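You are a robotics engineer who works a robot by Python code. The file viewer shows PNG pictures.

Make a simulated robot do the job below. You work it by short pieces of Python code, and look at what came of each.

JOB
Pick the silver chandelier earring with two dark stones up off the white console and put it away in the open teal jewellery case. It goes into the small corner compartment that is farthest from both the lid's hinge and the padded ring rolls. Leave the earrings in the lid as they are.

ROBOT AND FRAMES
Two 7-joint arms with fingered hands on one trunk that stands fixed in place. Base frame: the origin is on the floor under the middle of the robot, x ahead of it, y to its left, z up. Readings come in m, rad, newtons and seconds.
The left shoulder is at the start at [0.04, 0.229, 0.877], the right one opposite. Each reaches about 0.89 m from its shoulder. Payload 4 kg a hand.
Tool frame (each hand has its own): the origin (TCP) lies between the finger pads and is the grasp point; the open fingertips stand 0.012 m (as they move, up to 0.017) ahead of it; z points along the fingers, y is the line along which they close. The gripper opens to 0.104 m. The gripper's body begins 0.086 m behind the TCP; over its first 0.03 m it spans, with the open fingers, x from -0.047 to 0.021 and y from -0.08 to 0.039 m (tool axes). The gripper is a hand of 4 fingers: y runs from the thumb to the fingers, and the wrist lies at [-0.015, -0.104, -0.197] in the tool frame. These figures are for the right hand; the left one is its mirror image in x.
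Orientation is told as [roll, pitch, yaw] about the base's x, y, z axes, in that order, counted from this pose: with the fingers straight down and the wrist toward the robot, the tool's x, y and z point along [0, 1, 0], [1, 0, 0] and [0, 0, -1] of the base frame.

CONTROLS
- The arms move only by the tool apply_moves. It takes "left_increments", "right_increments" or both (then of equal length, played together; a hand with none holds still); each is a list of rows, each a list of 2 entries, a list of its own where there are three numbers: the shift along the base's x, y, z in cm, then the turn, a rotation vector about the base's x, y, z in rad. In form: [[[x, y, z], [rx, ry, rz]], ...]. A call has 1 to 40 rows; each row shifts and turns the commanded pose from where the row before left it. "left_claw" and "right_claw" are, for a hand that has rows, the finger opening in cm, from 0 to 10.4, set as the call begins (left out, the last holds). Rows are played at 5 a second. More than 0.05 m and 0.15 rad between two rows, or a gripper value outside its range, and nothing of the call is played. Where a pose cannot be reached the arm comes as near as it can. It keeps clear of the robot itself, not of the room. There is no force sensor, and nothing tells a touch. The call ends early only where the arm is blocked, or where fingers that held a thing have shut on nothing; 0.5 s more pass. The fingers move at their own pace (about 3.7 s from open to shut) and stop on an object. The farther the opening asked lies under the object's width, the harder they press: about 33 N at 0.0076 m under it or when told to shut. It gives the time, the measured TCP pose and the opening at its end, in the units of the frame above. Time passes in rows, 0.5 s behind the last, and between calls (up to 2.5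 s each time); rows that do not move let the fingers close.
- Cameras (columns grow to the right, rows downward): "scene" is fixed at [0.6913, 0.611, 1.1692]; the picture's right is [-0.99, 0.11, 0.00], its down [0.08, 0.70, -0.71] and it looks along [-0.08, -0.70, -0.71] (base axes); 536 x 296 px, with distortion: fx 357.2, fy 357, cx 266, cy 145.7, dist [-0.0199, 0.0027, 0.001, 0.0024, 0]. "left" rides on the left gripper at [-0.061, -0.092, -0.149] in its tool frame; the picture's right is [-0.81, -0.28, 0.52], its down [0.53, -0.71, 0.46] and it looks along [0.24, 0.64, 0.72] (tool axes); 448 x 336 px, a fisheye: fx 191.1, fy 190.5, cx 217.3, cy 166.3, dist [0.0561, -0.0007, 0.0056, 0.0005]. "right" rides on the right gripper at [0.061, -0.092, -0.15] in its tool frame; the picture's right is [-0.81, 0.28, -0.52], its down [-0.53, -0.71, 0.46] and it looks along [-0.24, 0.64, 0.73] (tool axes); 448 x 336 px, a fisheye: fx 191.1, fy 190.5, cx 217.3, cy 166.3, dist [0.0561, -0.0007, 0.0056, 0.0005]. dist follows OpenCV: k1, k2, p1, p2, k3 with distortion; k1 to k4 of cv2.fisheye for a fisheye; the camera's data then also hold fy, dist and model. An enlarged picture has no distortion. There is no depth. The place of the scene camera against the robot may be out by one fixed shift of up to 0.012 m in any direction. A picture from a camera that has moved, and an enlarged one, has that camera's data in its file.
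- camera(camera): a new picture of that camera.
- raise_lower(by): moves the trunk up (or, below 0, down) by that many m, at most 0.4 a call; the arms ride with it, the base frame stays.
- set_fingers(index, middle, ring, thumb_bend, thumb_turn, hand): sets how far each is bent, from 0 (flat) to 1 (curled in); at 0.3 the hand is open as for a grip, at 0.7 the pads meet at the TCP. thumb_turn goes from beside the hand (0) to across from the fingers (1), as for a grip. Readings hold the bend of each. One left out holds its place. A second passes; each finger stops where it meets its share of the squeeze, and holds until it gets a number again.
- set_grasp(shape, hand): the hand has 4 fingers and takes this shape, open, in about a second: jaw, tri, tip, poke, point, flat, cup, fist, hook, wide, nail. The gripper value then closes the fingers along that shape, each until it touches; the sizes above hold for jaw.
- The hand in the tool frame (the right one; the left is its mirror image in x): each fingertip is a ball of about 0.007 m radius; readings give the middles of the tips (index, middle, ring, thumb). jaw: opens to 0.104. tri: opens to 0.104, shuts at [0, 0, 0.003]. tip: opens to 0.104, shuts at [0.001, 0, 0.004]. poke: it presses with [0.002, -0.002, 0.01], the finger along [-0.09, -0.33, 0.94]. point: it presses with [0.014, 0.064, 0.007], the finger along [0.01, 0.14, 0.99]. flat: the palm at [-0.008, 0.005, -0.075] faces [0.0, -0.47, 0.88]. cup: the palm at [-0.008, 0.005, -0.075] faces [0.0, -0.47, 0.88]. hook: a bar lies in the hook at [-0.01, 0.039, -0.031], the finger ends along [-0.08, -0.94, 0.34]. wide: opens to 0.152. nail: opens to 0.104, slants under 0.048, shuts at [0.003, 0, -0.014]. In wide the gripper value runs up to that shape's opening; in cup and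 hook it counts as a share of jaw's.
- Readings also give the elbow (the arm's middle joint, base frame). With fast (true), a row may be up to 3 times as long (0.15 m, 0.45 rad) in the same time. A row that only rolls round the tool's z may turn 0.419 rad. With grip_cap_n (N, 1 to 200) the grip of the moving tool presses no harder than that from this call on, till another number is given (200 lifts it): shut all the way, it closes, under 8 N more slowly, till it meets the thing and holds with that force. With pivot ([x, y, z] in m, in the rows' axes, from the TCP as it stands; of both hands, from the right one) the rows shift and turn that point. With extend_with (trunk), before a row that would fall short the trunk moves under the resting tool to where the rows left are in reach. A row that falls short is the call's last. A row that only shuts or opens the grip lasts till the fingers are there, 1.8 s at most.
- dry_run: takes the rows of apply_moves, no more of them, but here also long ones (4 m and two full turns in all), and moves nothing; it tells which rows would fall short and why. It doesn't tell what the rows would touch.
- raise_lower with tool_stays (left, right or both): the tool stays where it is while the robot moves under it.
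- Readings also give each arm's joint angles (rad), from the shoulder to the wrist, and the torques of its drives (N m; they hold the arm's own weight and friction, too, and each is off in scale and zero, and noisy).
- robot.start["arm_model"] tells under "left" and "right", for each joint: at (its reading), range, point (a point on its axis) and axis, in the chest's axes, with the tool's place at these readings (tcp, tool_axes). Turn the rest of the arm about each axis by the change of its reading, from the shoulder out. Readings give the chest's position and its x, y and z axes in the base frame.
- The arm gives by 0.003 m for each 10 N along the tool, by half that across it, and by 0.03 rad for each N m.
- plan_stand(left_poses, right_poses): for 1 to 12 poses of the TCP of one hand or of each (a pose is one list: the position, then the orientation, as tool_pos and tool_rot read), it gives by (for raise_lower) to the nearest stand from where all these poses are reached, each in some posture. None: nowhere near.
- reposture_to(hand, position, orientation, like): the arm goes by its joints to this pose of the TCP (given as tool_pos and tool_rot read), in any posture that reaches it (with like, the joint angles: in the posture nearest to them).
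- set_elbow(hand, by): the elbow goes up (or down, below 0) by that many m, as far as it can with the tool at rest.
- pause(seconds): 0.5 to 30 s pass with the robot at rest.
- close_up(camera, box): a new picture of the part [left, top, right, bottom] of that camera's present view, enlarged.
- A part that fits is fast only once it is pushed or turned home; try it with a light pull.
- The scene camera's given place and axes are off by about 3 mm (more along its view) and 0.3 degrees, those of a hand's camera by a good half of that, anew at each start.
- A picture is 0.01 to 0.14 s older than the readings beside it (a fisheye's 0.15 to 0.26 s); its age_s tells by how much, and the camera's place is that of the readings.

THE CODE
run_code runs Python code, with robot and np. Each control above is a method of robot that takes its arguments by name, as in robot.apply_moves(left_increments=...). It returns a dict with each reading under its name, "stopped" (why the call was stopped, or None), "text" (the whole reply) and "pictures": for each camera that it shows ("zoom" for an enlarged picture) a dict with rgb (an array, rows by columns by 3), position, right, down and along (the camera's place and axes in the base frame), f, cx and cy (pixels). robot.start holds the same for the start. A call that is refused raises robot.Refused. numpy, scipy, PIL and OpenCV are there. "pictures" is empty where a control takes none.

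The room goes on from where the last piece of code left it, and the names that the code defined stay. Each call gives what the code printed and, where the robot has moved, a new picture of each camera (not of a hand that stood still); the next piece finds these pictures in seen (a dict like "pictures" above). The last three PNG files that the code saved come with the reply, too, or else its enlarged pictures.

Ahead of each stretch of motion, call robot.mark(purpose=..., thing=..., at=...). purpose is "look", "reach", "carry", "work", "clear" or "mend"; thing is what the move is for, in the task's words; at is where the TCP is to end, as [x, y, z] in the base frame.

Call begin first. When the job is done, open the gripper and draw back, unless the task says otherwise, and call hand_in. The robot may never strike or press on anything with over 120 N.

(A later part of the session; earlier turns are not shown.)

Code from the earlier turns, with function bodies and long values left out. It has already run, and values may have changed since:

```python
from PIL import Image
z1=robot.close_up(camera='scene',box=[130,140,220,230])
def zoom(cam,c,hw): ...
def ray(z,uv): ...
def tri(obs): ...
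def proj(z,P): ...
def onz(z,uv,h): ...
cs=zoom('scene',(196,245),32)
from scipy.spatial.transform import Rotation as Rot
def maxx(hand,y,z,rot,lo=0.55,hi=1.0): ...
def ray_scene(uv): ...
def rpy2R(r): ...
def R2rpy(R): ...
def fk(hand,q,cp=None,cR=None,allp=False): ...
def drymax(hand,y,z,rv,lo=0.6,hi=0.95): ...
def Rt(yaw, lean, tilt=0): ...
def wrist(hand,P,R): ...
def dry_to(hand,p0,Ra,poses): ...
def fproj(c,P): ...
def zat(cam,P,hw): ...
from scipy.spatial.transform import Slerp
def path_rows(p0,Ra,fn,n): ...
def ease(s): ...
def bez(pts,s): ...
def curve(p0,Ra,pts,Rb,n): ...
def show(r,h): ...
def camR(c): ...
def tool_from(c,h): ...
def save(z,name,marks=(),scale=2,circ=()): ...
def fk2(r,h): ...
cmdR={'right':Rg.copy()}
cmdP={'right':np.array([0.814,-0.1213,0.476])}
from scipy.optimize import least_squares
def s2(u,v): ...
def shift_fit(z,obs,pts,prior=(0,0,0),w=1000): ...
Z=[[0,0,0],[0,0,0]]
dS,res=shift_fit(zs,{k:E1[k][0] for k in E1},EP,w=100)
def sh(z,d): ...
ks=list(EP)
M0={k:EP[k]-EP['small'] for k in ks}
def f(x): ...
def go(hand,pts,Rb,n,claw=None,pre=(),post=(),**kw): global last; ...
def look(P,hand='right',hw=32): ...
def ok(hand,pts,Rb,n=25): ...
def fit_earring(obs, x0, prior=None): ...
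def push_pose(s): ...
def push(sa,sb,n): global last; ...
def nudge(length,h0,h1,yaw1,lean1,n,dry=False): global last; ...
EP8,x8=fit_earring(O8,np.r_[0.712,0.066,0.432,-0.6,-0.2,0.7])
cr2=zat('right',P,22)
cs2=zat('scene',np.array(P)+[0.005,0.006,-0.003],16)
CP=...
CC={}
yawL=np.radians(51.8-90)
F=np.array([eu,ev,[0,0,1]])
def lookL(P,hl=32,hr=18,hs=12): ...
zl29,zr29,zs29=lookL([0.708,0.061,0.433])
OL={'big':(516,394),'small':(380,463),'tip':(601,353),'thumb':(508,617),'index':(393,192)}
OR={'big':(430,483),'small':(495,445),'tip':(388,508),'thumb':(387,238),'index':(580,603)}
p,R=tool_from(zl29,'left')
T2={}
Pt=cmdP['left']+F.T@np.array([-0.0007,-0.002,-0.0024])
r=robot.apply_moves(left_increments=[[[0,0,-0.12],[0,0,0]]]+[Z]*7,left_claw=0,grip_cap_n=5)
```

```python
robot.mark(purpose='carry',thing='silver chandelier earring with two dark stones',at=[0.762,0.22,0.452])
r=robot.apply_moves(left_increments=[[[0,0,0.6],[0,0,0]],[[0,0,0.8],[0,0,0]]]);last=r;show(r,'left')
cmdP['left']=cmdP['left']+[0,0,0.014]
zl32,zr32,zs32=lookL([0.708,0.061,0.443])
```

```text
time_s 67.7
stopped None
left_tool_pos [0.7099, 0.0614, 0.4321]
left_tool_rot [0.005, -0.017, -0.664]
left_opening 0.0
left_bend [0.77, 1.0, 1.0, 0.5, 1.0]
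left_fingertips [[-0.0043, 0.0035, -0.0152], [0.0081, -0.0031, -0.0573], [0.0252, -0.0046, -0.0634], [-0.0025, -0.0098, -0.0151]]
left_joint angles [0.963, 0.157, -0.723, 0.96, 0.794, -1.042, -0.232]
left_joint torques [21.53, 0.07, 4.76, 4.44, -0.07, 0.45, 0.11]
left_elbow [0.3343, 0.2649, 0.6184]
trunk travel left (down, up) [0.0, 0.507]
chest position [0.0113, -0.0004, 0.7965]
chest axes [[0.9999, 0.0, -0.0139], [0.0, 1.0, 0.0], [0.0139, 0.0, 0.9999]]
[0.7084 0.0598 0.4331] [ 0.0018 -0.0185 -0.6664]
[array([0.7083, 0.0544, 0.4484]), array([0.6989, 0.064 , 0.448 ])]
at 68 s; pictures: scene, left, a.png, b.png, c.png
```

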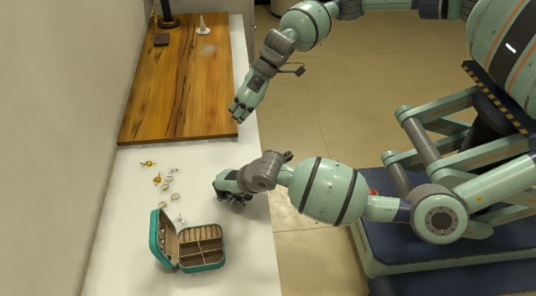

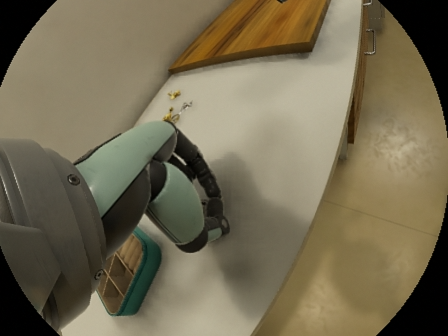

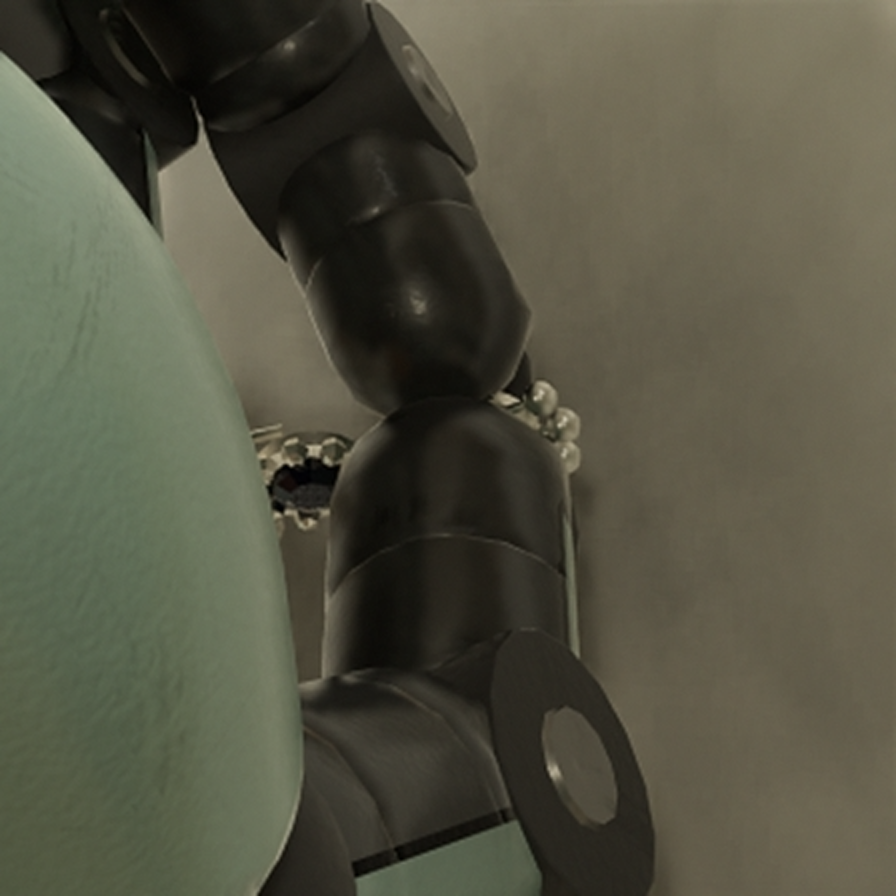

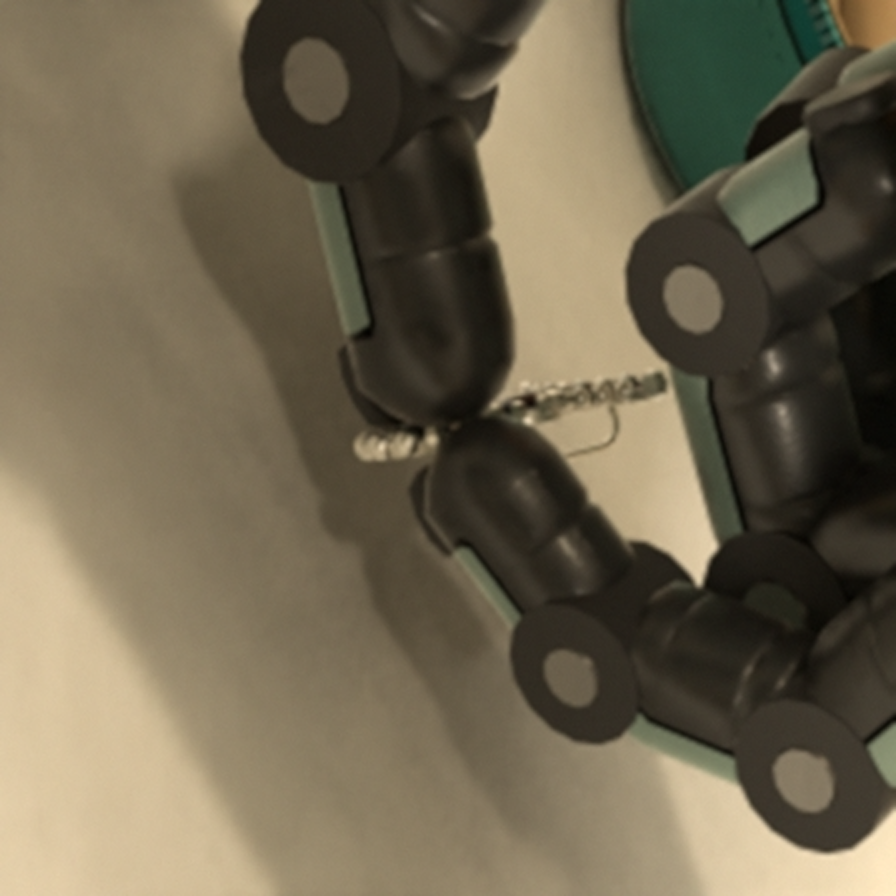

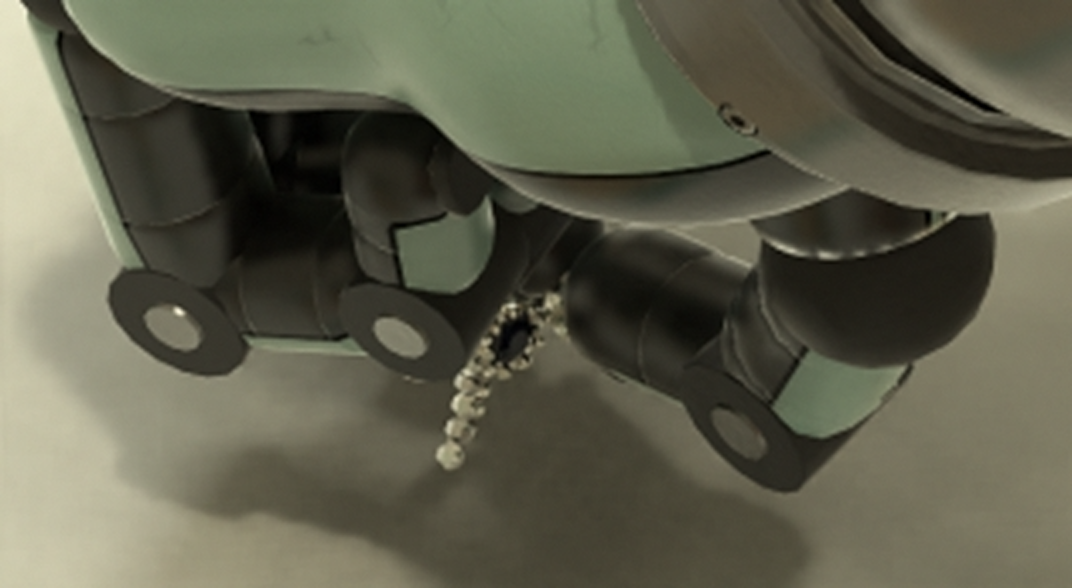

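```python
r=robot.pause(seconds=1.0);last=r;show(r,'left')
zl33,zr33,zs33=lookL([0.708,0.061,0.443])
```

```text
time_s 68.7
stopped None
left_tool_pos [0.7112, 0.0595, 0.4324]
left_tool_rot [0.004, -0.021, -0.665]
left_opening 0.0
left_bend [0.77, 1.0, 1.0, 0.5, 1.0]
left_fingertips [[-0.0043, 0.0035, -0.0152], [0.0081, -0.0031, -0.0573], [0.0252, -0.0046, -0.0634], [-0.0025, -0.0098, -0.0151]]
left_joint angles [0.965, 0.157, -0.723, 0.962, 0.794, -1.044, -0.229]
left_joint torques [21.31, 0.25, 5.17, 3.73, 0.0, 0.57, 0.0]
left_elbow [0.3343, 0.2649, 0.6184]
trunk travel left (down, up) [0.0, 0.507]
chest position [0.0113, -0.0004, 0.7965]
chest axes [[0.9999, 0.0, -0.0138], [0.0, 1.0, 0.0], [0.0138, 0.0, 0.9999]]
[0.7091 0.059  0.4346] [ 0.002  -0.0184 -0.6671]
[array([0.709 , 0.0536, 0.4499]), array([0.6996, 0.0633, 0.4495])]
at 69 s; pictures: scene, a.png, b.png, c.png
```

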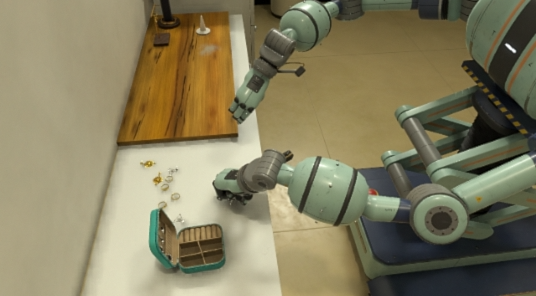

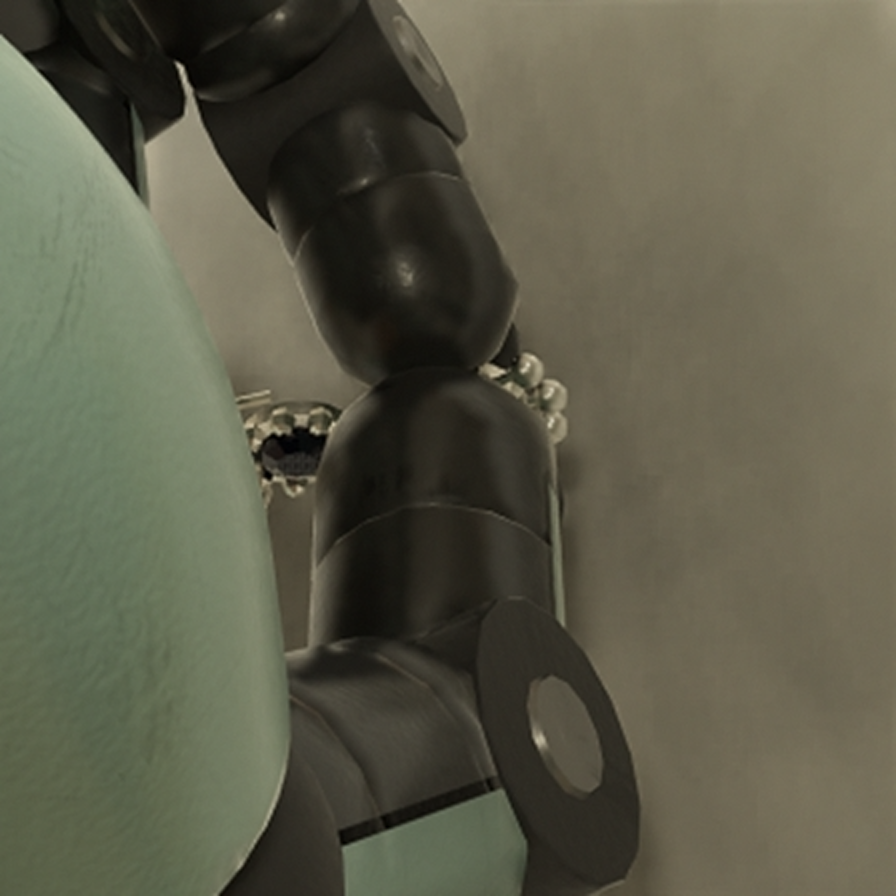

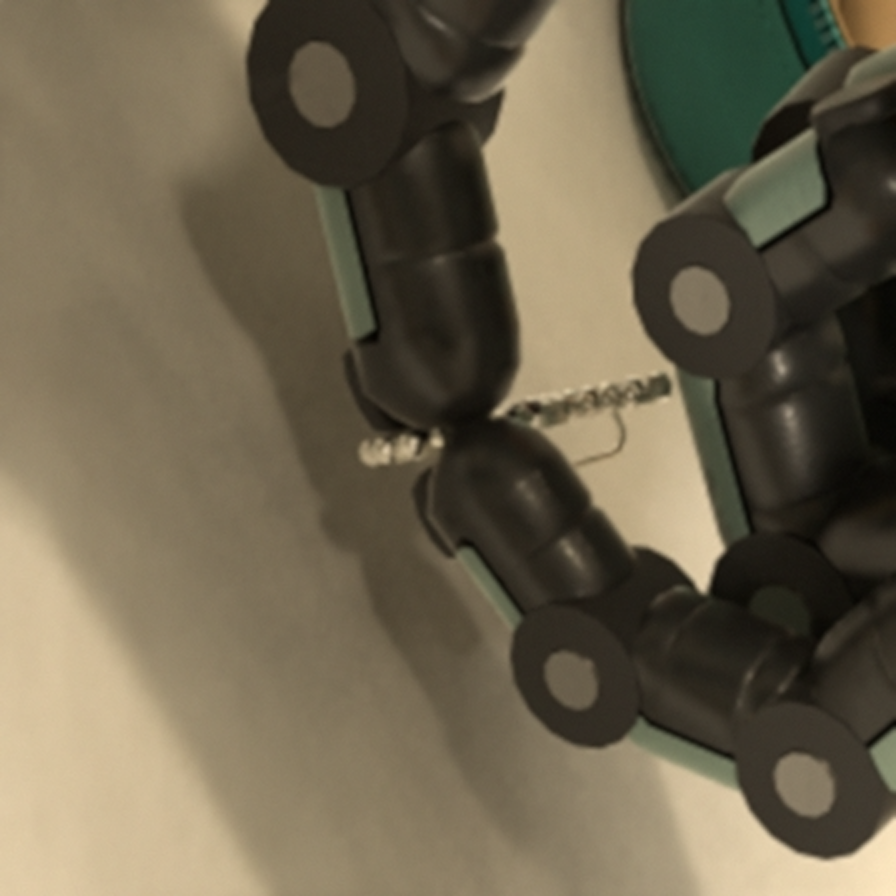

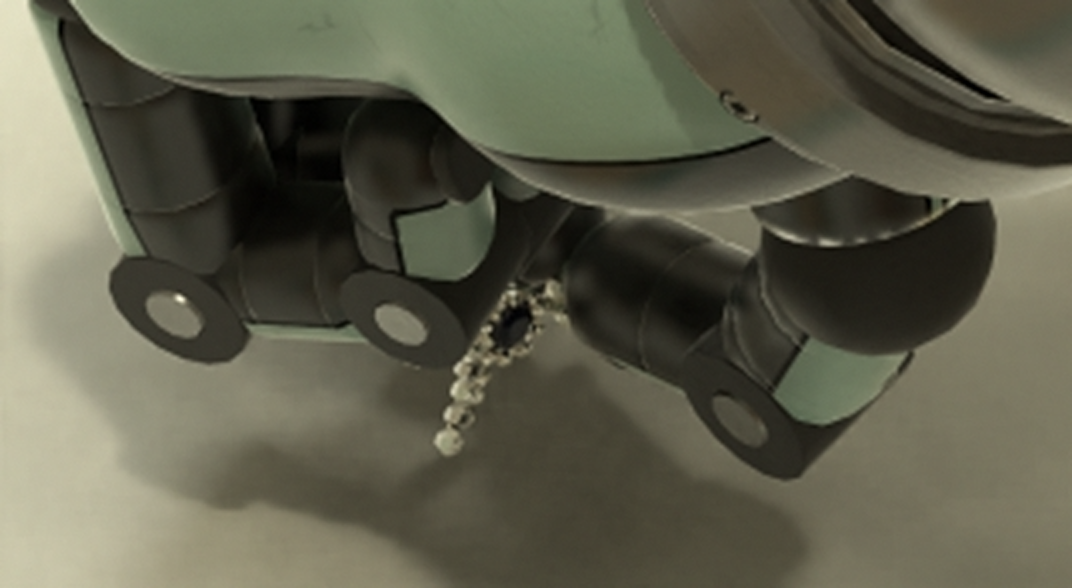

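```python
dR=x8[9:12]
def fit_free(obs,x0):
    nf=sum(o[2] for o in obs)
    def f(x):
        Rm=Rot.from_rotvec(x[3:6]).as_matrix();P={k:x[:3]+Rm@M0[k] for k in ks};out=[];j=6
        for z,o,fr in obs:
            d=np.zeros(3)
            if fr: d=x[j:j+3];j+=3;out.append(400*d)
            out+=[proj(sh(z,d),P[k])-o[k] for k in o]
        return np.concatenate(out)
    s=least_squares(f,np.r_[x0,np.zeros(3*nf)])
    Rm=Rot.from_rotvec(s.x[3:6]).as_matrix();E={k:s.x[:3]+Rm@M0[k] for k in ks}
    v=E['small']-E['tip'];print(s.x,np.round(s.fun,1));print(E,'azimuth',np.degrees(np.arctan2(v[1],v[0])))
    return E,s.x
EH,xh=fit_free([(sh(zs33,dS),{'small':s2(514,322),'w+':s2(449,441)},0),(sh(zr33,dR),{'w-':s2(660,385),'small':s2(525,410),'tip':s2(378,452)},0),(zl33,{'small':s2(291,453),'tip':s2(553,395)},1)],np.r_[0.711,0.069,0.447,-1.1,-0.5,0.5])
p,R=tool_from(zl33,'left');p=p+xh[6:9]
ET={k:R.T@(EH[k]-p) for k in ks}
uu=ET['small']-ET['big'];uu/=np.linalg.norm(uu);vv=ET['w+']-ET['w-'];vv-=uu*(vv@uu);vv/=np.linalg.norm(vv);ww=np.cross(uu,vv)
ET['hook']=ET['small']+0.0135*uu-0.005*ww;ET['post']=ET['small']+0.004*uu-0.007*ww
print(ET,'offset cmd-true',cmdP['left']-p)
cc=CC['cross'];ca=CC['hinge']-CC['front'];ca[2]=0;ca/=np.linalg.norm(ca);cb=np.array([-ca[1],ca[0],0]);FC=np.array([ca,cb,[0,0,1]]);print(np.degrees(np.arctan2(ca[1],ca[0])))
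print({k:FC@(CC[k]-cc)*1000 for k in CC})
RIM=[onz(sh(cs2,dS),s2(*uv),0.4555) for uv in [(797,168),(812,290),(790,360),(740,408),(680,427),(490,457)]];print([FC@(a-cc)*1000 for a in RIM])
def place_pose(yaw,lean,h,mid=(-0.0245,0.0145)):
    R=Rt(np.radians(yaw),-np.radians(lean),np.radians(1.0))
    Q=np.array([FC@R@ET[k] for k in ET]);c=(Q.max(0)+Q.min(0))/2
    pin=FC@R@np.array([-0.003,-0.003,-0.015])
    t=np.array([mid[0]-c[0],mid[1]-c[1],h-pin[2]])
    return cc+FC.T@t,R,{k:np.round((t+q)*1000) for k,q in zip(ET,Q)}
for yaw,lean in ((-60,20),(-65,24),(-70,24),(-70,28),(-75,28),(-75,32),(-80,32),(-80,36)):
    P,R,Q=place_pose(yaw,lean,0.013)
    lo,hi=-0.03,0.04
    for i in range(6):
        m=(lo+hi)/2
        if ok('left',[[0.71,0.07,0.49],[0.75,0.21,0.50],P+[m,0,0]],R)=='ok': lo=m
        else: hi=m
    print(yaw,lean,P,round(lo*1000),Q)
```

```text
[ 0.7105  0.0689  0.4479 -1.3053 -0.6469  0.0748 -0.0052  0.0013  0.0005] [-0.1  2.4  2.5 -1.1  1.2 -1.4  1.4  3.4 -0.4 -0.5 -2.1  0.5  0.2 -0.8
 -0.3  0.9  0.3]
{'big': array([0.7023, 0.062 , 0.4449]), 'small': array([0.7105, 0.0689, 0.4479]), 'w-': array([0.7167, 0.0714, 0.4598]), 'w+': array([0.7174, 0.0773, 0.4411]), 'tip': array([0.6962, 0.0572, 0.443 ])} azimuth 39.43270363587009
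{'big': array([ 0.0003, -0.0021, -0.0098]), 'small': array([ 0.0109,  0.0001, -0.0128]), 'w-': array([ 0.0167,  0.0037, -0.0246]), 'w+': array([ 0.0217,  0.0003, -0.006 ]), 'tip': array([-0.0072, -0.0039, -0.008 ]), 'hook': array([ 0.0229,  0.0076, -0.0153]), 'post': array([ 0.0137,  0.0077, -0.0124])} offset cmd-true [ 0.008  -0.0011 -0.0027]
7.134979732312804
{'cross': array([0., 0., 0.]), 'front': array([-44.6611,  -0.0772,   0.0584]), 'outer': array([-4.4615, 28.0684, -0.5491]), 'roll': array([  4.9987, -29.1104,  -0.3571]), 'hinge': array([46.6284, -0.0772, -0.8966])}
[array([-45.9161,   1.7801,   1.7075]), array([-45.3416,  18.083 ,   1.7075]), array([-41.4882,  26.3949,   1.7075]), array([-34.8764,  31.072 ,   1.7075]), array([-27.6765,  31.8238,   1.7075]), array([-5.5049, 30.442 ,  1.7075])]
-60 20 [0.7559 0.2176 0.4538] 32 {'big': array([-32.,  14.,   9.]), 'small': array([-23.,  15.,  16.]), 'w-': array([-20.,  13.,  29.]), 'w+': array([-11.,  20.,  13.]), 'tip': array([-39.,  13.,   5.]), 'hook': array([-10.,  12.,  22.]), 'post': array([-17.,   9.,  16.])}
-65 24 [0.7565 0.2192 0.4544] 38 {'big': array([-32.,  15.,  10.]), 'small': array([-23.,  16.,  17.]), 'w-': array([-22.,  13.,  30.]), 'w+': array([-11.,  20.,  15.]), 'tip': array([-38.,  15.,   5.]), 'hook': array([-11.,  12.,  24.]), 'post': array([-18.,   9.,  18.])}
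-70 24 [0.7561 0.2203 0.4544] 31 {'big': array([-32.,  17.,  10.]), 'small': array([-23.,  17.,  17.]), 'w-': array([-22.,  13.,  30.]), 'w+': array([-11.,  19.,  15.]), 'tip': array([-38.,  17.,   5.]), 'hook': array([-12.,  12.,  24.]), 'post': array([-19.,  10.,  18.])}
-70 28 [0.7567 0.2206 0.455 ] 39 {'big': array([-32.,  17.,  10.]), 'small': array([-24.,  17.,  18.]), 'w-': array([-23.,  13.,  31.]), 'w+': array([-11.,  19.,  17.]), 'tip': array([-38.,  17.,   5.]), 'hook': array([-13.,  11.,  26.]), 'post': array([-19.,  10.,  19.])}
-75 28 [0.7564 0.2215 0.455 ] 35 {'big': array([-32.,  18.,  10.]), 'small': array([-24.,  17.,  18.]), 'w-': array([-24.,  14.,  31.]), 'w+': array([-11.,  19.,  17.]), 'tip': array([-38.,  19.,   5.]), 'hook': array([-13.,  11.,  26.]), 'post': array([-20.,  10.,  19.])}
-75 32 [0.7571 0.2217 0.4557] 39 {'big': array([-32.,  18.,  10.]), 'small': array([-24.,  17.,  19.]), 'w-': array([-25.,  14.,  32.]), 'w+': array([-12.,  19.,  18.]), 'tip': array([-37.,  19.,   5.]), 'hook': array([-14.,  11.,  27.]), 'post': array([-21.,  10.,  20.])}
-80 32 [0.7569 0.2214 0.4557] 35 {'big': array([-32.,  18.,  10.]), 'small': array([-24.,  17.,  19.]), 'w-': array([-26.,  13.,  32.]), 'w+': array([-12.,  17.,  18.]), 'tip': array([-37.,  20.,   5.]), 'hook': array([-15.,  10.,  27.]), 'post': array([-21.,   9.,  20.])}
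-80 36 [0.7576 0.2215 0.4565] 39 {'big': array([-32.,  18.,  11.]), 'small': array([-25.,  17.,  19.]), 'w-': array([-27.,  13.,  32.]), 'w+': array([-12.,  17.,  20.]), 'tip': array([-37.,  20.,   5.]), 'hook': array([-16.,  10.,  29.]), 'post': array([-22.,   9.,  21.])}
at 69 s; pictures: scene
```

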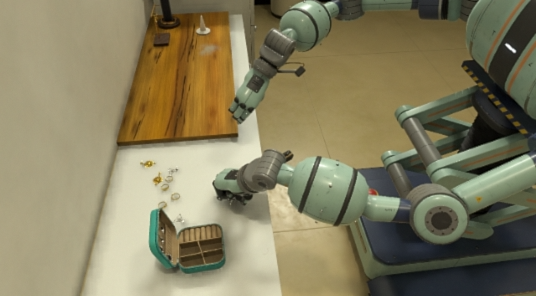

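```python
OFF=np.array([0.007,-0.001,-0.002])
P,Rpl,Q=place_pose(-57,14,0.021);print(P,Q)
Pf=place_pose(-57,14,0.011)[0]+OFF
print([ok('left',[[0.71,0.07,0.49],[0.70,0.21,0.48],Pf+[m,0,0]],Rpl) for m in (0,0.004,0.008,0.012)])
robot.mark(purpose='carry',thing='silver chandelier earring with two dark stones',at=[round(float(a),3) for a in Pf])
go('left',[[0.708,0.075,0.475],[0.68,0.215,0.475],P+OFF],Rpl,17)
zl34,zr34,zs34=lookL([0.762,0.218,0.462],hl=44,hr=18,hs=16)
```

```text
[0.7548 0.2161 0.461 ] {'big': array([-32.,  12.,  17.]), 'small': array([-23.,  15.,  22.]), 'w-': array([-19.,  13.,  35.]), 'w+': array([-12.,  20.,  18.]), 'tip': array([-39.,  11.,  13.]), 'hook': array([-10.,  13.,  28.]), 'post': array([-17.,   9.,  23.])}
['ok', 'ok', 'ok', 'ok']
time_s 72.5
stopped None
left_tool_pos [0.7605, 0.2163, 0.4598]
left_tool_rot [0.242, -0.015, -0.995]
left_opening 0.0
left_bend [0.76, 1.0, 1.0, 0.5, 1.0]
left_fingertips [[-0.005, 0.0045, -0.0139], [0.0081, -0.0031, -0.0573], [0.0252, -0.0046, -0.0634], [-0.0026, -0.0084, -0.0152]]
left_joint angles [1.105, 0.3, -0.665, 0.684, 1.115, -1.035, -1.033]
left_joint torques [22.29, 3.23, 4.18, 3.39, 0.12, 0.42, 0.04]
left_elbow [0.3489, 0.3121, 0.665]
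trunk travel left (down, up) [0.0, 0.507]
chest position [0.0103, 0.0002, 0.7956]
chest axes [[0.9999, 0.0, -0.0138], [0.0, 1.0, -0.0001], [0.0138, 0.0001, 0.9999]]
fk [0.7581 0.2151 0.4606] [ 0.2412 -0.014  -0.9953] cmd [0.7618 0.2151 0.459 ] [ 0.2443 -0.0175 -0.9948]
[0.758  0.2152 0.4596] [ 0.2389 -0.0125 -0.9965]
[array([0.7535, 0.2071, 0.472 ]), array([0.7482, 0.219 , 0.4737])]
at 72 s; pictures: scene, left, a.png, b.png, c.png
```

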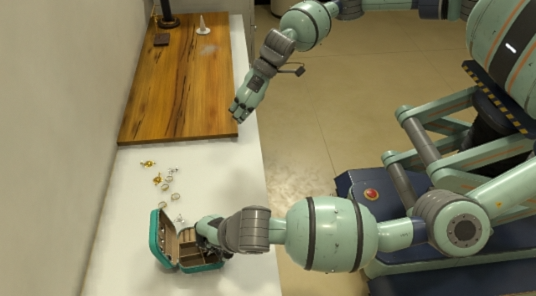

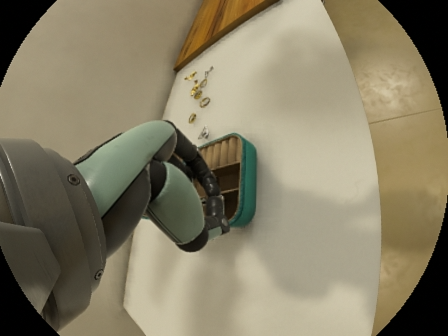

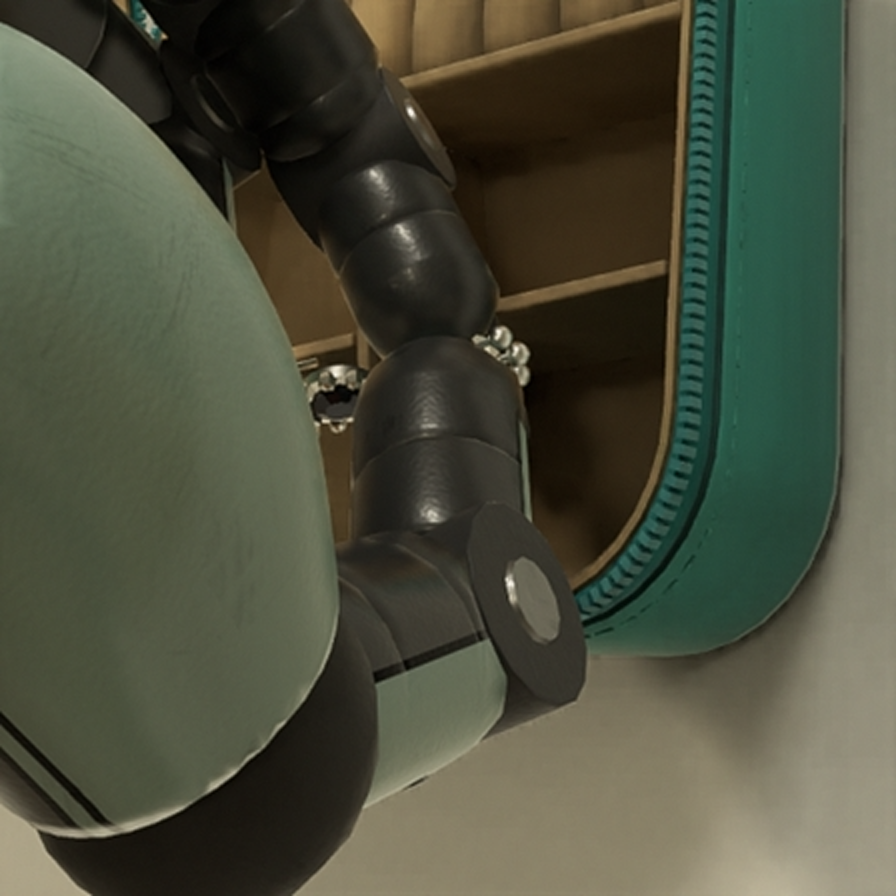

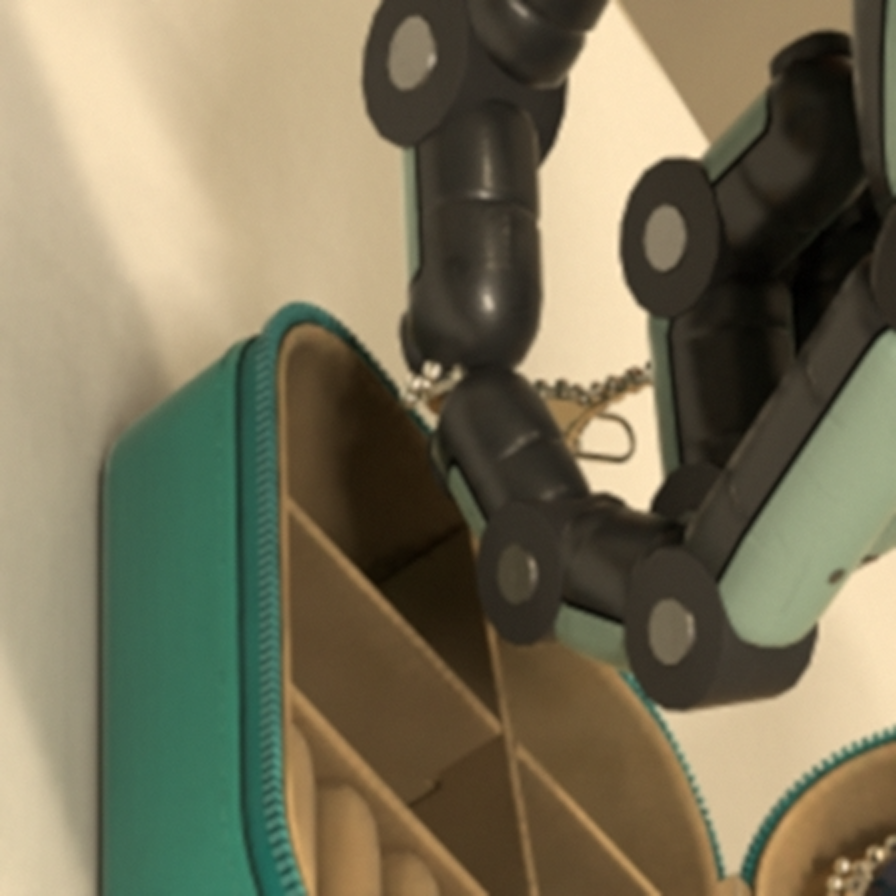

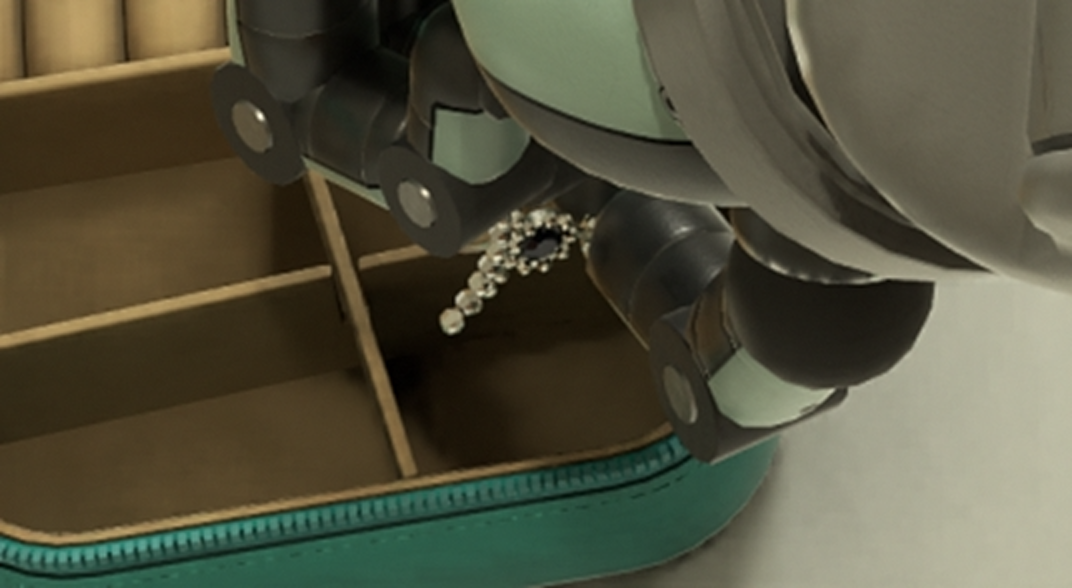

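```python
def dd(o): return {k:s2(*v) for k,v in o.items()}
d1,r1=shift_fit(zs34,dd({'cross':(346,267),'outer':(407,474)}),CC,prior=dS,w=1000)
d2,r2=shift_fit(cr2,{k:s2(*v[0]) for k,v in CP.items()},CC,prior=dR,w=1000)
d3,r3=shift_fit(zl34,dd({'cross':(361,339),'front':(672,265)}),CC,prior=(-0.004,0.001,0),w=1500)
print(d1,r1,d2,r2,d3,r3)
EH2,xh2=fit_free([(sh(zs34,d1),dd({'small':(541,245),'w+':(451,321)}),0),(sh(zr34,d2),dd({'tip':(424,386)}),0),(sh(zl34,d3),dd({'small':(336,405),'tip':(519,354)}),0)],np.r_[0.76,0.22,0.475,(Rot.from_matrix(Rpl@Rt(yawL,0,0.02).T)*Rot.from_rotvec(xh[3:6])).as_rotvec()])
print({k:np.round(FC@(v-cc)*1000,1) for k,v in EH2.items()})
p,R=tool_from(zl34,'left');p=p+d3
print({k:np.round(FC@(p+R@v-cc)*1000,1) for k,v in ET.items()})
for k,a,b in (('thumb',(438,420),(477,305)),('index',(420,290),(492,425)),('thumbIP',(537,598),(412,51)),):
    X,e=tri([(sh(zl34,d3),s2(*a)),(sh(zr34,d2),s2(*b))]);print(k,np.round(FC@(X-cc)*1000,1),e)
X,e=tri([(sh(zl34,d3),s2(417,128)),(sh(zr34,d2),s2(516,573))]);print('indexDIP',np.round(FC@(X-cc)*1000,1),e)
```

```text
[-0.0055 -0.0036  0.0039] [-0.6947 -0.3236  0.6791  0.298  -0.015  -0.0735  0.2886] [-0.0056  0.001  -0.    ] [ 1.3088 -0.1892 -0.1672 -1.7595 -0.883   2.05    1.0132 -0.6502 -1.3931
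  0.7644 -0.0648  0.3267 -0.1047] [ 0.0006  0.0014 -0.0012] [ 0.7664 -1.1507 -0.7549  1.0426  2.0785  0.1613 -0.548 ]
[ 0.7602  0.2215  0.478  -1.3819 -0.6041 -0.3034] [-3.1 -0.2  0.2 -0.1 -4.2 -1.7 -2.7  1.6  1.1 -2.6]
{'big': array([0.7511, 0.2173, 0.4731]), 'small': array([0.7602, 0.2215, 0.478 ]), 'w-': array([0.7645, 0.2221, 0.4909]), 'w+': array([0.7704, 0.2274, 0.473 ]), 'tip': array([0.7444, 0.2145, 0.4699])} azimuth 23.88770957837698
{'big': array([-33.2,  13. ,  19.3]), 'small': array([-23.5,  16. ,  24.2]), 'w-': array([-19.2,  16.1,  37.1]), 'w+': array([-12.7,  20.6,  19.2]), 'tip': array([-40.1,  11. ,  16.1])}
{'big': array([-28.6,  12.4,  14.2]), 'small': array([-19. ,  14.6,  19.6]), 'w-': array([-15. ,  12.8,  32.5]), 'w+': array([-8. , 19.7, 15.6]), 'tip': array([-35.5,  11. ,  10.6]), 'hook': array([-5.8, 12.7, 25. ]), 'post': array([-13.2,   9. ,  20. ])}
thumb [-37.6  18.8  23.8] [0. 0.]
index [-33.6   6.   22.5] [0.0005 0.0005]
thumbIP [-54.5  35.4  28.4] [0.0001 0.0001]
indexDIP [-30.3 -11.4  21.6] [0.0001 0.0001]
at 72 s; pictures: none, as the robot has not moved
```

```python
Pt=cmdP['left']+FC.T@np.array([0.001,-0.0003,-0.0098])
go('left',[Pt],Rpl,4)
zl35,zr35,zs35=lookL([0.762,0.218,0.458],hl=44,hr=18,hs=16)
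```

```text
time_s 73.7
stopped None
left_tool_pos [0.761, 0.2169, 0.4492]
left_tool_rot [0.242, -0.013, -0.995]
left_opening 0.0
left_bend [0.76, 1.0, 1.0, 0.5, 1.0]
left_fingertips [[-0.005, 0.0048, -0.013], [0.0081, -0.0031, -0.0573], [0.0252, -0.0046, -0.0634], [-0.0026, -0.0084, -0.0152]]
left_joint angles [1.107, 0.284, -0.66, 0.635, 1.122, -1.012, -1.072]
left_joint torques [23.16, 2.34, 4.11, 3.53, 0.19, 0.41, 0.04]
left_elbow [0.349, 0.3058, 0.6688]
trunk travel left (down, up) [0.0, 0.507]
chest position [0.0103, 0.0002, 0.7956]
chest axes [[0.9999, 0.0, -0.0138], [0.0, 1.0, 0.0], [0.0138, 0.0, 0.9999]]
fk [0.7599 0.2163 0.4504] [ 0.2441 -0.0139 -0.9964] cmd [0.7629 0.215  0.4492] [ 0.2443 -0.0175 -0.9948]
[0.7605 0.2156 0.4485] [ 0.2387 -0.0135 -0.9968]
[array([0.7564, 0.2074, 0.46  ]), array([0.7507, 0.2195, 0.4625])]
at 74 s; pictures: scene, left, a.png, b.png, c.png
```

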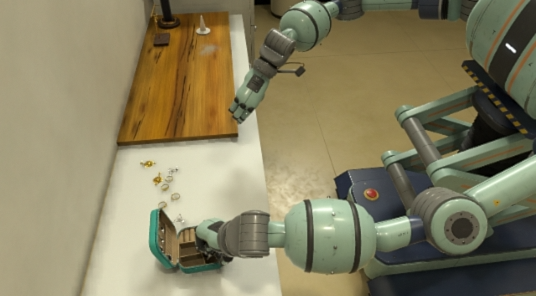

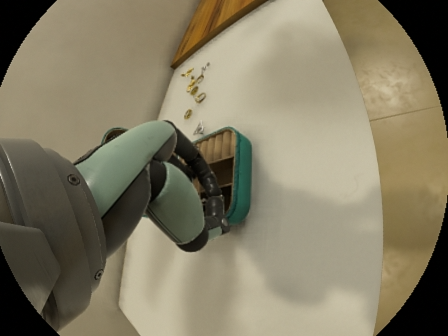

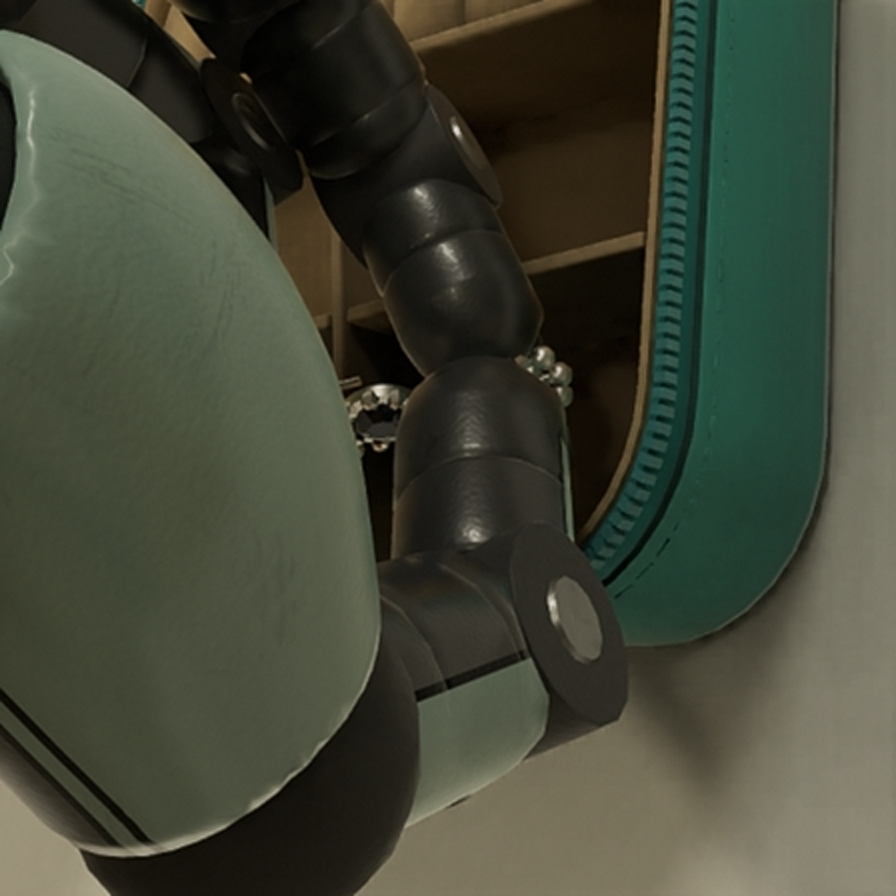

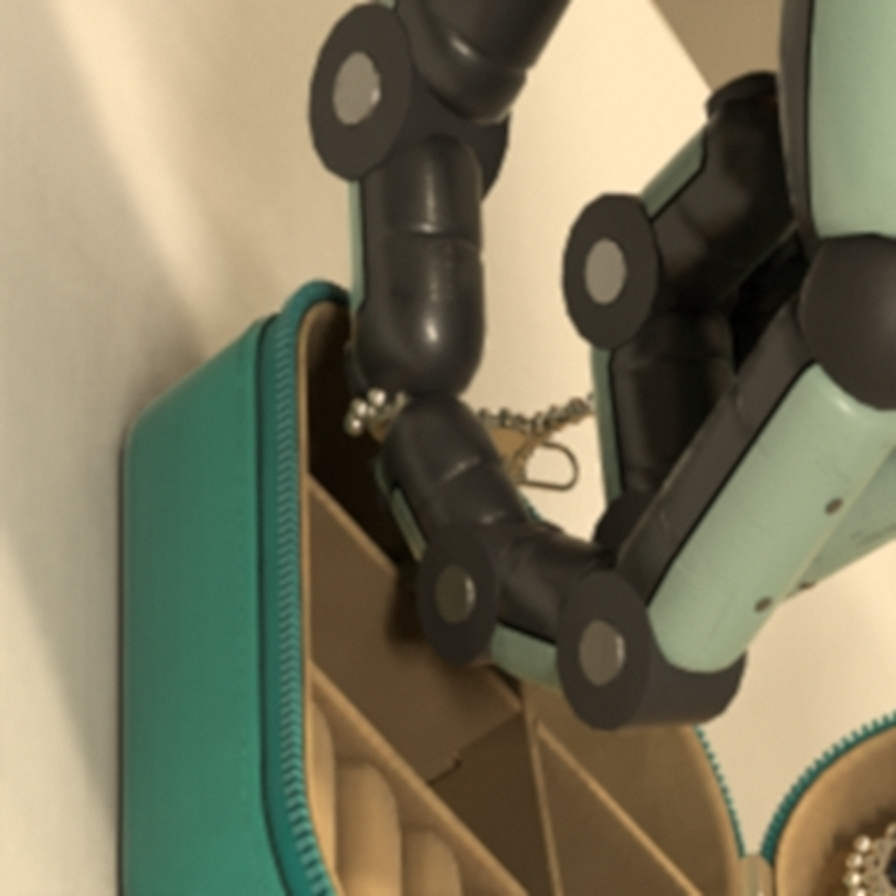

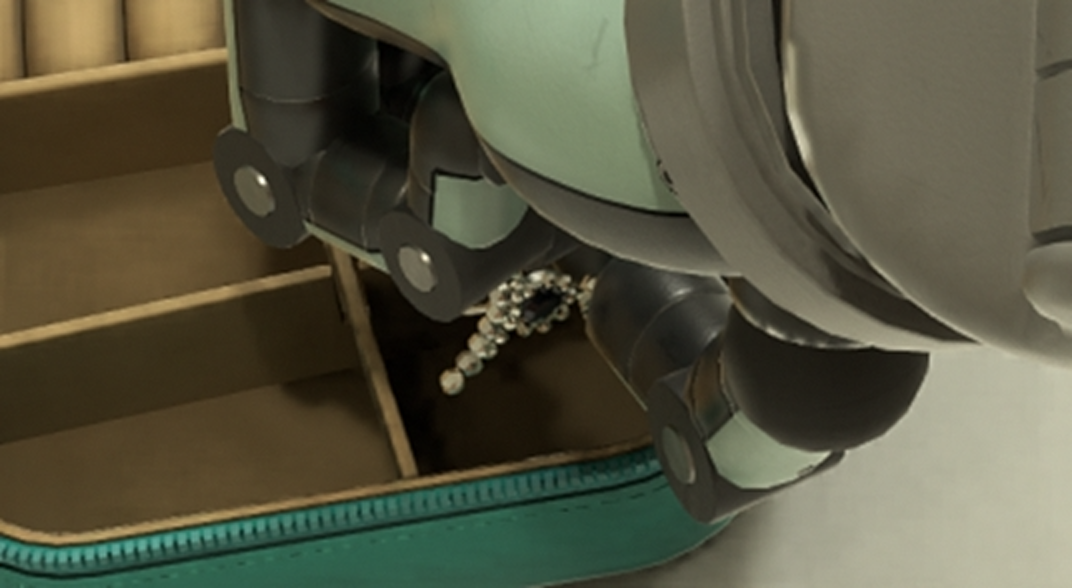

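```python
robot.mark(purpose='clear',thing='silver chandelier earring with two dark stones',at=[0.62,0.27,0.58])
r=robot.apply_moves(left_increments=[Z,Z],left_claw=1.4);last=r;show(r,'left')
zl36,zr36,zs36=lookL([0.762,0.218,0.452],hl=44,hr=18,hs=16)
```

```text
time_s 75.0
stopped None
left_tool_pos [0.761, 0.2168, 0.4494]
left_tool_rot [0.242, -0.013, -0.995]
left_opening 0.0138
left_bend [0.73, 0.94, 0.96, 0.5, 1.0]
left_fingertips [[-0.0043, 0.0149, -0.013], [0.0082, -0.0036, -0.0491], [0.0251, -0.0066, -0.0567], [-0.0036, -0.0145, -0.0153]]
left_joint angles [1.107, 0.284, -0.66, 0.635, 1.121, -1.012, -1.07]
left_joint torques [22.62, 2.5, 4.23, 3.37, 0.23, 0.33, 0.0]
left_elbow [0.349, 0.3058, 0.6688]
trunk travel left (down, up) [0.0, 0.507]
chest position [0.0103, 0.0002, 0.7956]
chest axes [[0.9999, 0.0, -0.0138], [0.0, 1.0, 0.0], [0.0138, 0.0, 0.9999]]
[0.7605 0.2155 0.4487] [ 0.2389 -0.0135 -0.9968]
[array([0.7624, 0.1992, 0.4605]), array([0.7466, 0.224 , 0.4625])]
at 75 s; pictures: scene, left, a.png, b.png, c.png
```

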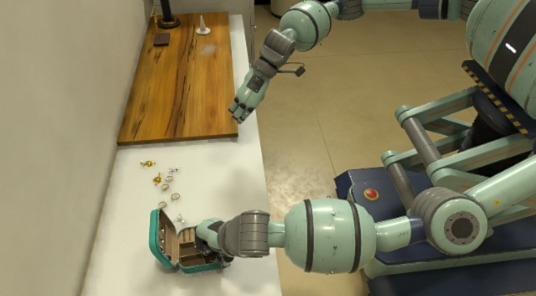

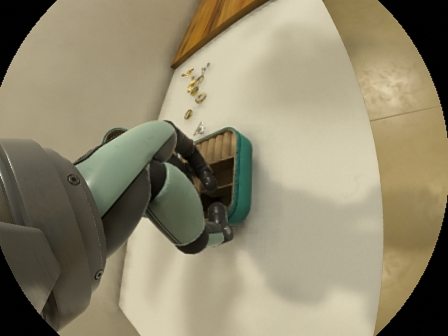

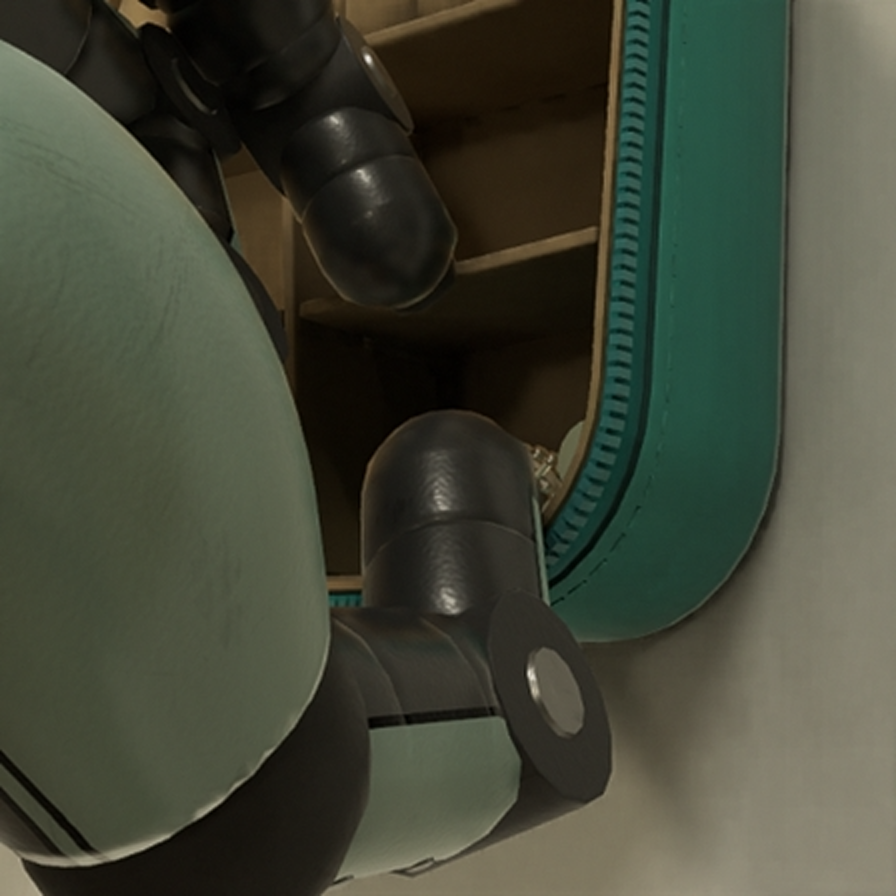

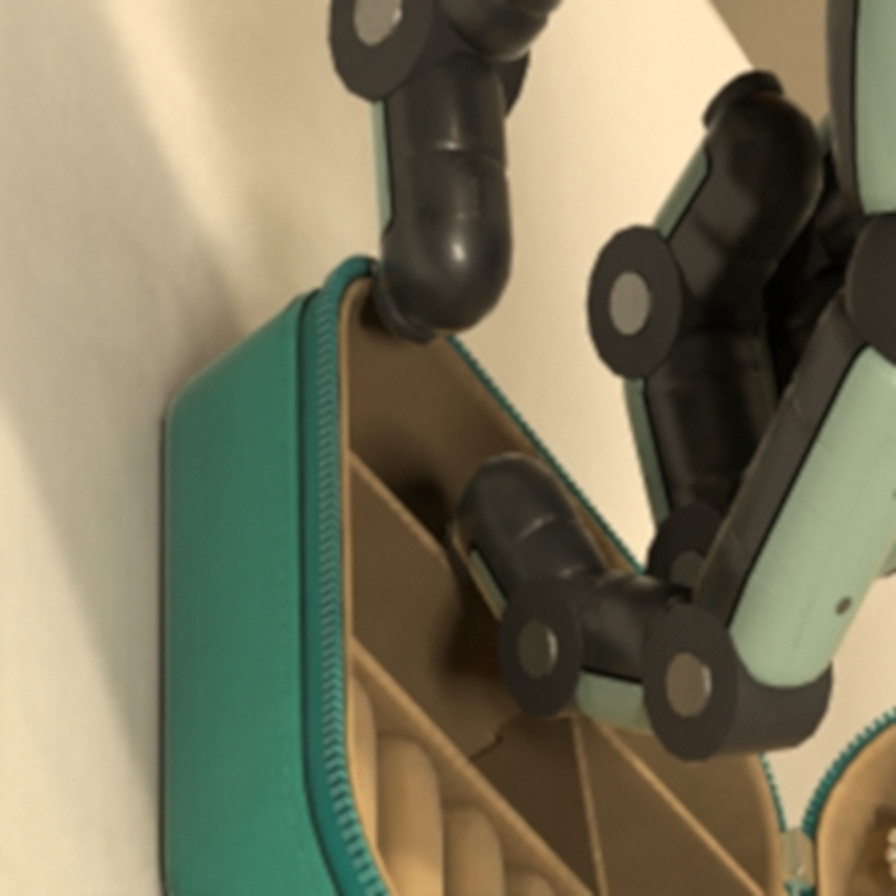

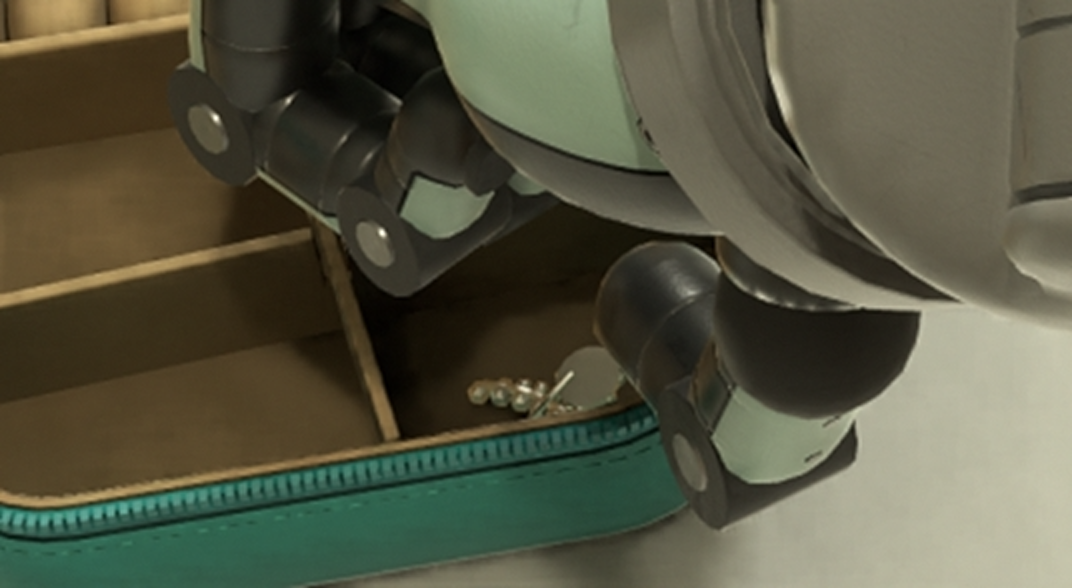

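```python
robot.mark(purpose='clear',thing='teal jewellery case',at=[0.64,0.29,0.64])
p=cmdP['left'];RLe=Rt(np.radians(-15),0,0);RRe=Rt(np.radians(35),np.radians(10),0)
rl=[[[0,0,0.5],[0,0,0]],[[0,0,1.0],[0,0,0]]]
p1=p+[0,0,0.015];sl=Slerp([0,1],Rot.from_matrix([cmdR['left'],RLe]))
rl+=path_rows(p1,cmdR['left'],lambda s:(bez([p1,p1+[-0.01,0,0.09],[0.64,0.29,0.64]],0.5*ease(s)+0.5*(1-(1-s)**2)),sl(ease(s)).as_matrix()),13)
rr_=curve(cmdP['right'],cmdR['right'],[[0.60,-0.2,0.63]],RRe,15)
t=robot.dry_run(left_increments=rl,right_increments=rr_)['text'];print(t);assert 'every row' in t
last=robot.apply_moves(left_increments=rl,right_increments=rr_,left_claw=9,right_claw=9);print(last['text'])
P=[0.765,0.22,0.442]
f1=zat('left',P,14);f2=zoom('scene',(196,245),32);f3=robot.close_up(camera='scene',box=[130,140,220,230])['pictures']['zoom']
save(f1,'a.png')
Image.fromarray(np.vstack([np.hstack([cs['rgb'],f2['rgb']]),np.hstack([z1['pictures']['zoom']['rgb'],f3['rgb']])])).save('b.png')
save(zat('left',[0.82,0.2,0.47],40),'c.png')
```

```text
every row is in reach
left fingertips at the last pose, as now bent (base frame): [[0.653, 0.283, 0.654], [0.638, 0.299, 0.69], [0.639, 0.316, 0.698], [0.624, 0.291, 0.656]]
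right fingertips at the last pose, as now bent (base frame): [[0.607, -0.195, 0.627], [0.596, -0.202, 0.679], [0.603, -0.216, 0.69], [0.592, -0.206, 0.628]]
time_s: 78.5
left_tool_pos: [0.6386, 0.2923, 0.6411]
left_tool_rot: [-0.001, 0.005, -0.262]
left_opening: 0.0904
left_shape: nail
left_bend: [0.35, 0.93, 0.95, 0.35, 0.98]
left_fingertips: [[0.0002, 0.052, 0.0034], [0.008, -0.0041, -0.0465], [0.0246, -0.0067, -0.0549], [0.0004, -0.0539, 0.003]]
left_joint angles: [1.026, 0.703, -0.532, 1.595, 0.93, -1.546, 0.204]
left_joint torques: [18.71, 5.21, 6.54, 0.78, -0.25, 0.5, -0.08]
left_elbow: [0.2868, 0.4392, 0.6758]
right_tool_pos: [0.6011, -0.2011, 0.6316]
right_tool_rot: [-0.175, 0.004, 0.611]
right_opening: 0.09
right_shape: tip
right_bend: [0.35, 0.93, 0.95, 0.35, 0.98]
right_fingertips: [[0.0, 0.0524, 0.0036], [-0.0077, -0.0032, -0.0468], [-0.0247, -0.0069, -0.0556], [0.0005, -0.0534, 0.0033]]
right_joint angles: [1.4, 0.862, -1.229, 1.813, 1.161, -1.223, 0.274]
right_joint torques: [16.69, 2.32, 8.9, 0.54, -0.05, 0.38, 0.16]
right_elbow: [0.2846, -0.4689, 0.7643]
left joints allow a turn about the tool's z of: [1.571, -2.443]
right joints allow a turn about the tool's z of: [2.967, -2.793]
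trunk travel left (down, up): [0.0, 0.507]
chest position: [0.0102, 0.0002, 0.7952]
chest axes: [[0.9999, 0.0, -0.0137], [0.0, 1.0, 0.0], [0.0137, 0.0, 0.9999]]
at 78 s; pictures: scene, right, left, a.png, b.png, c.png
```

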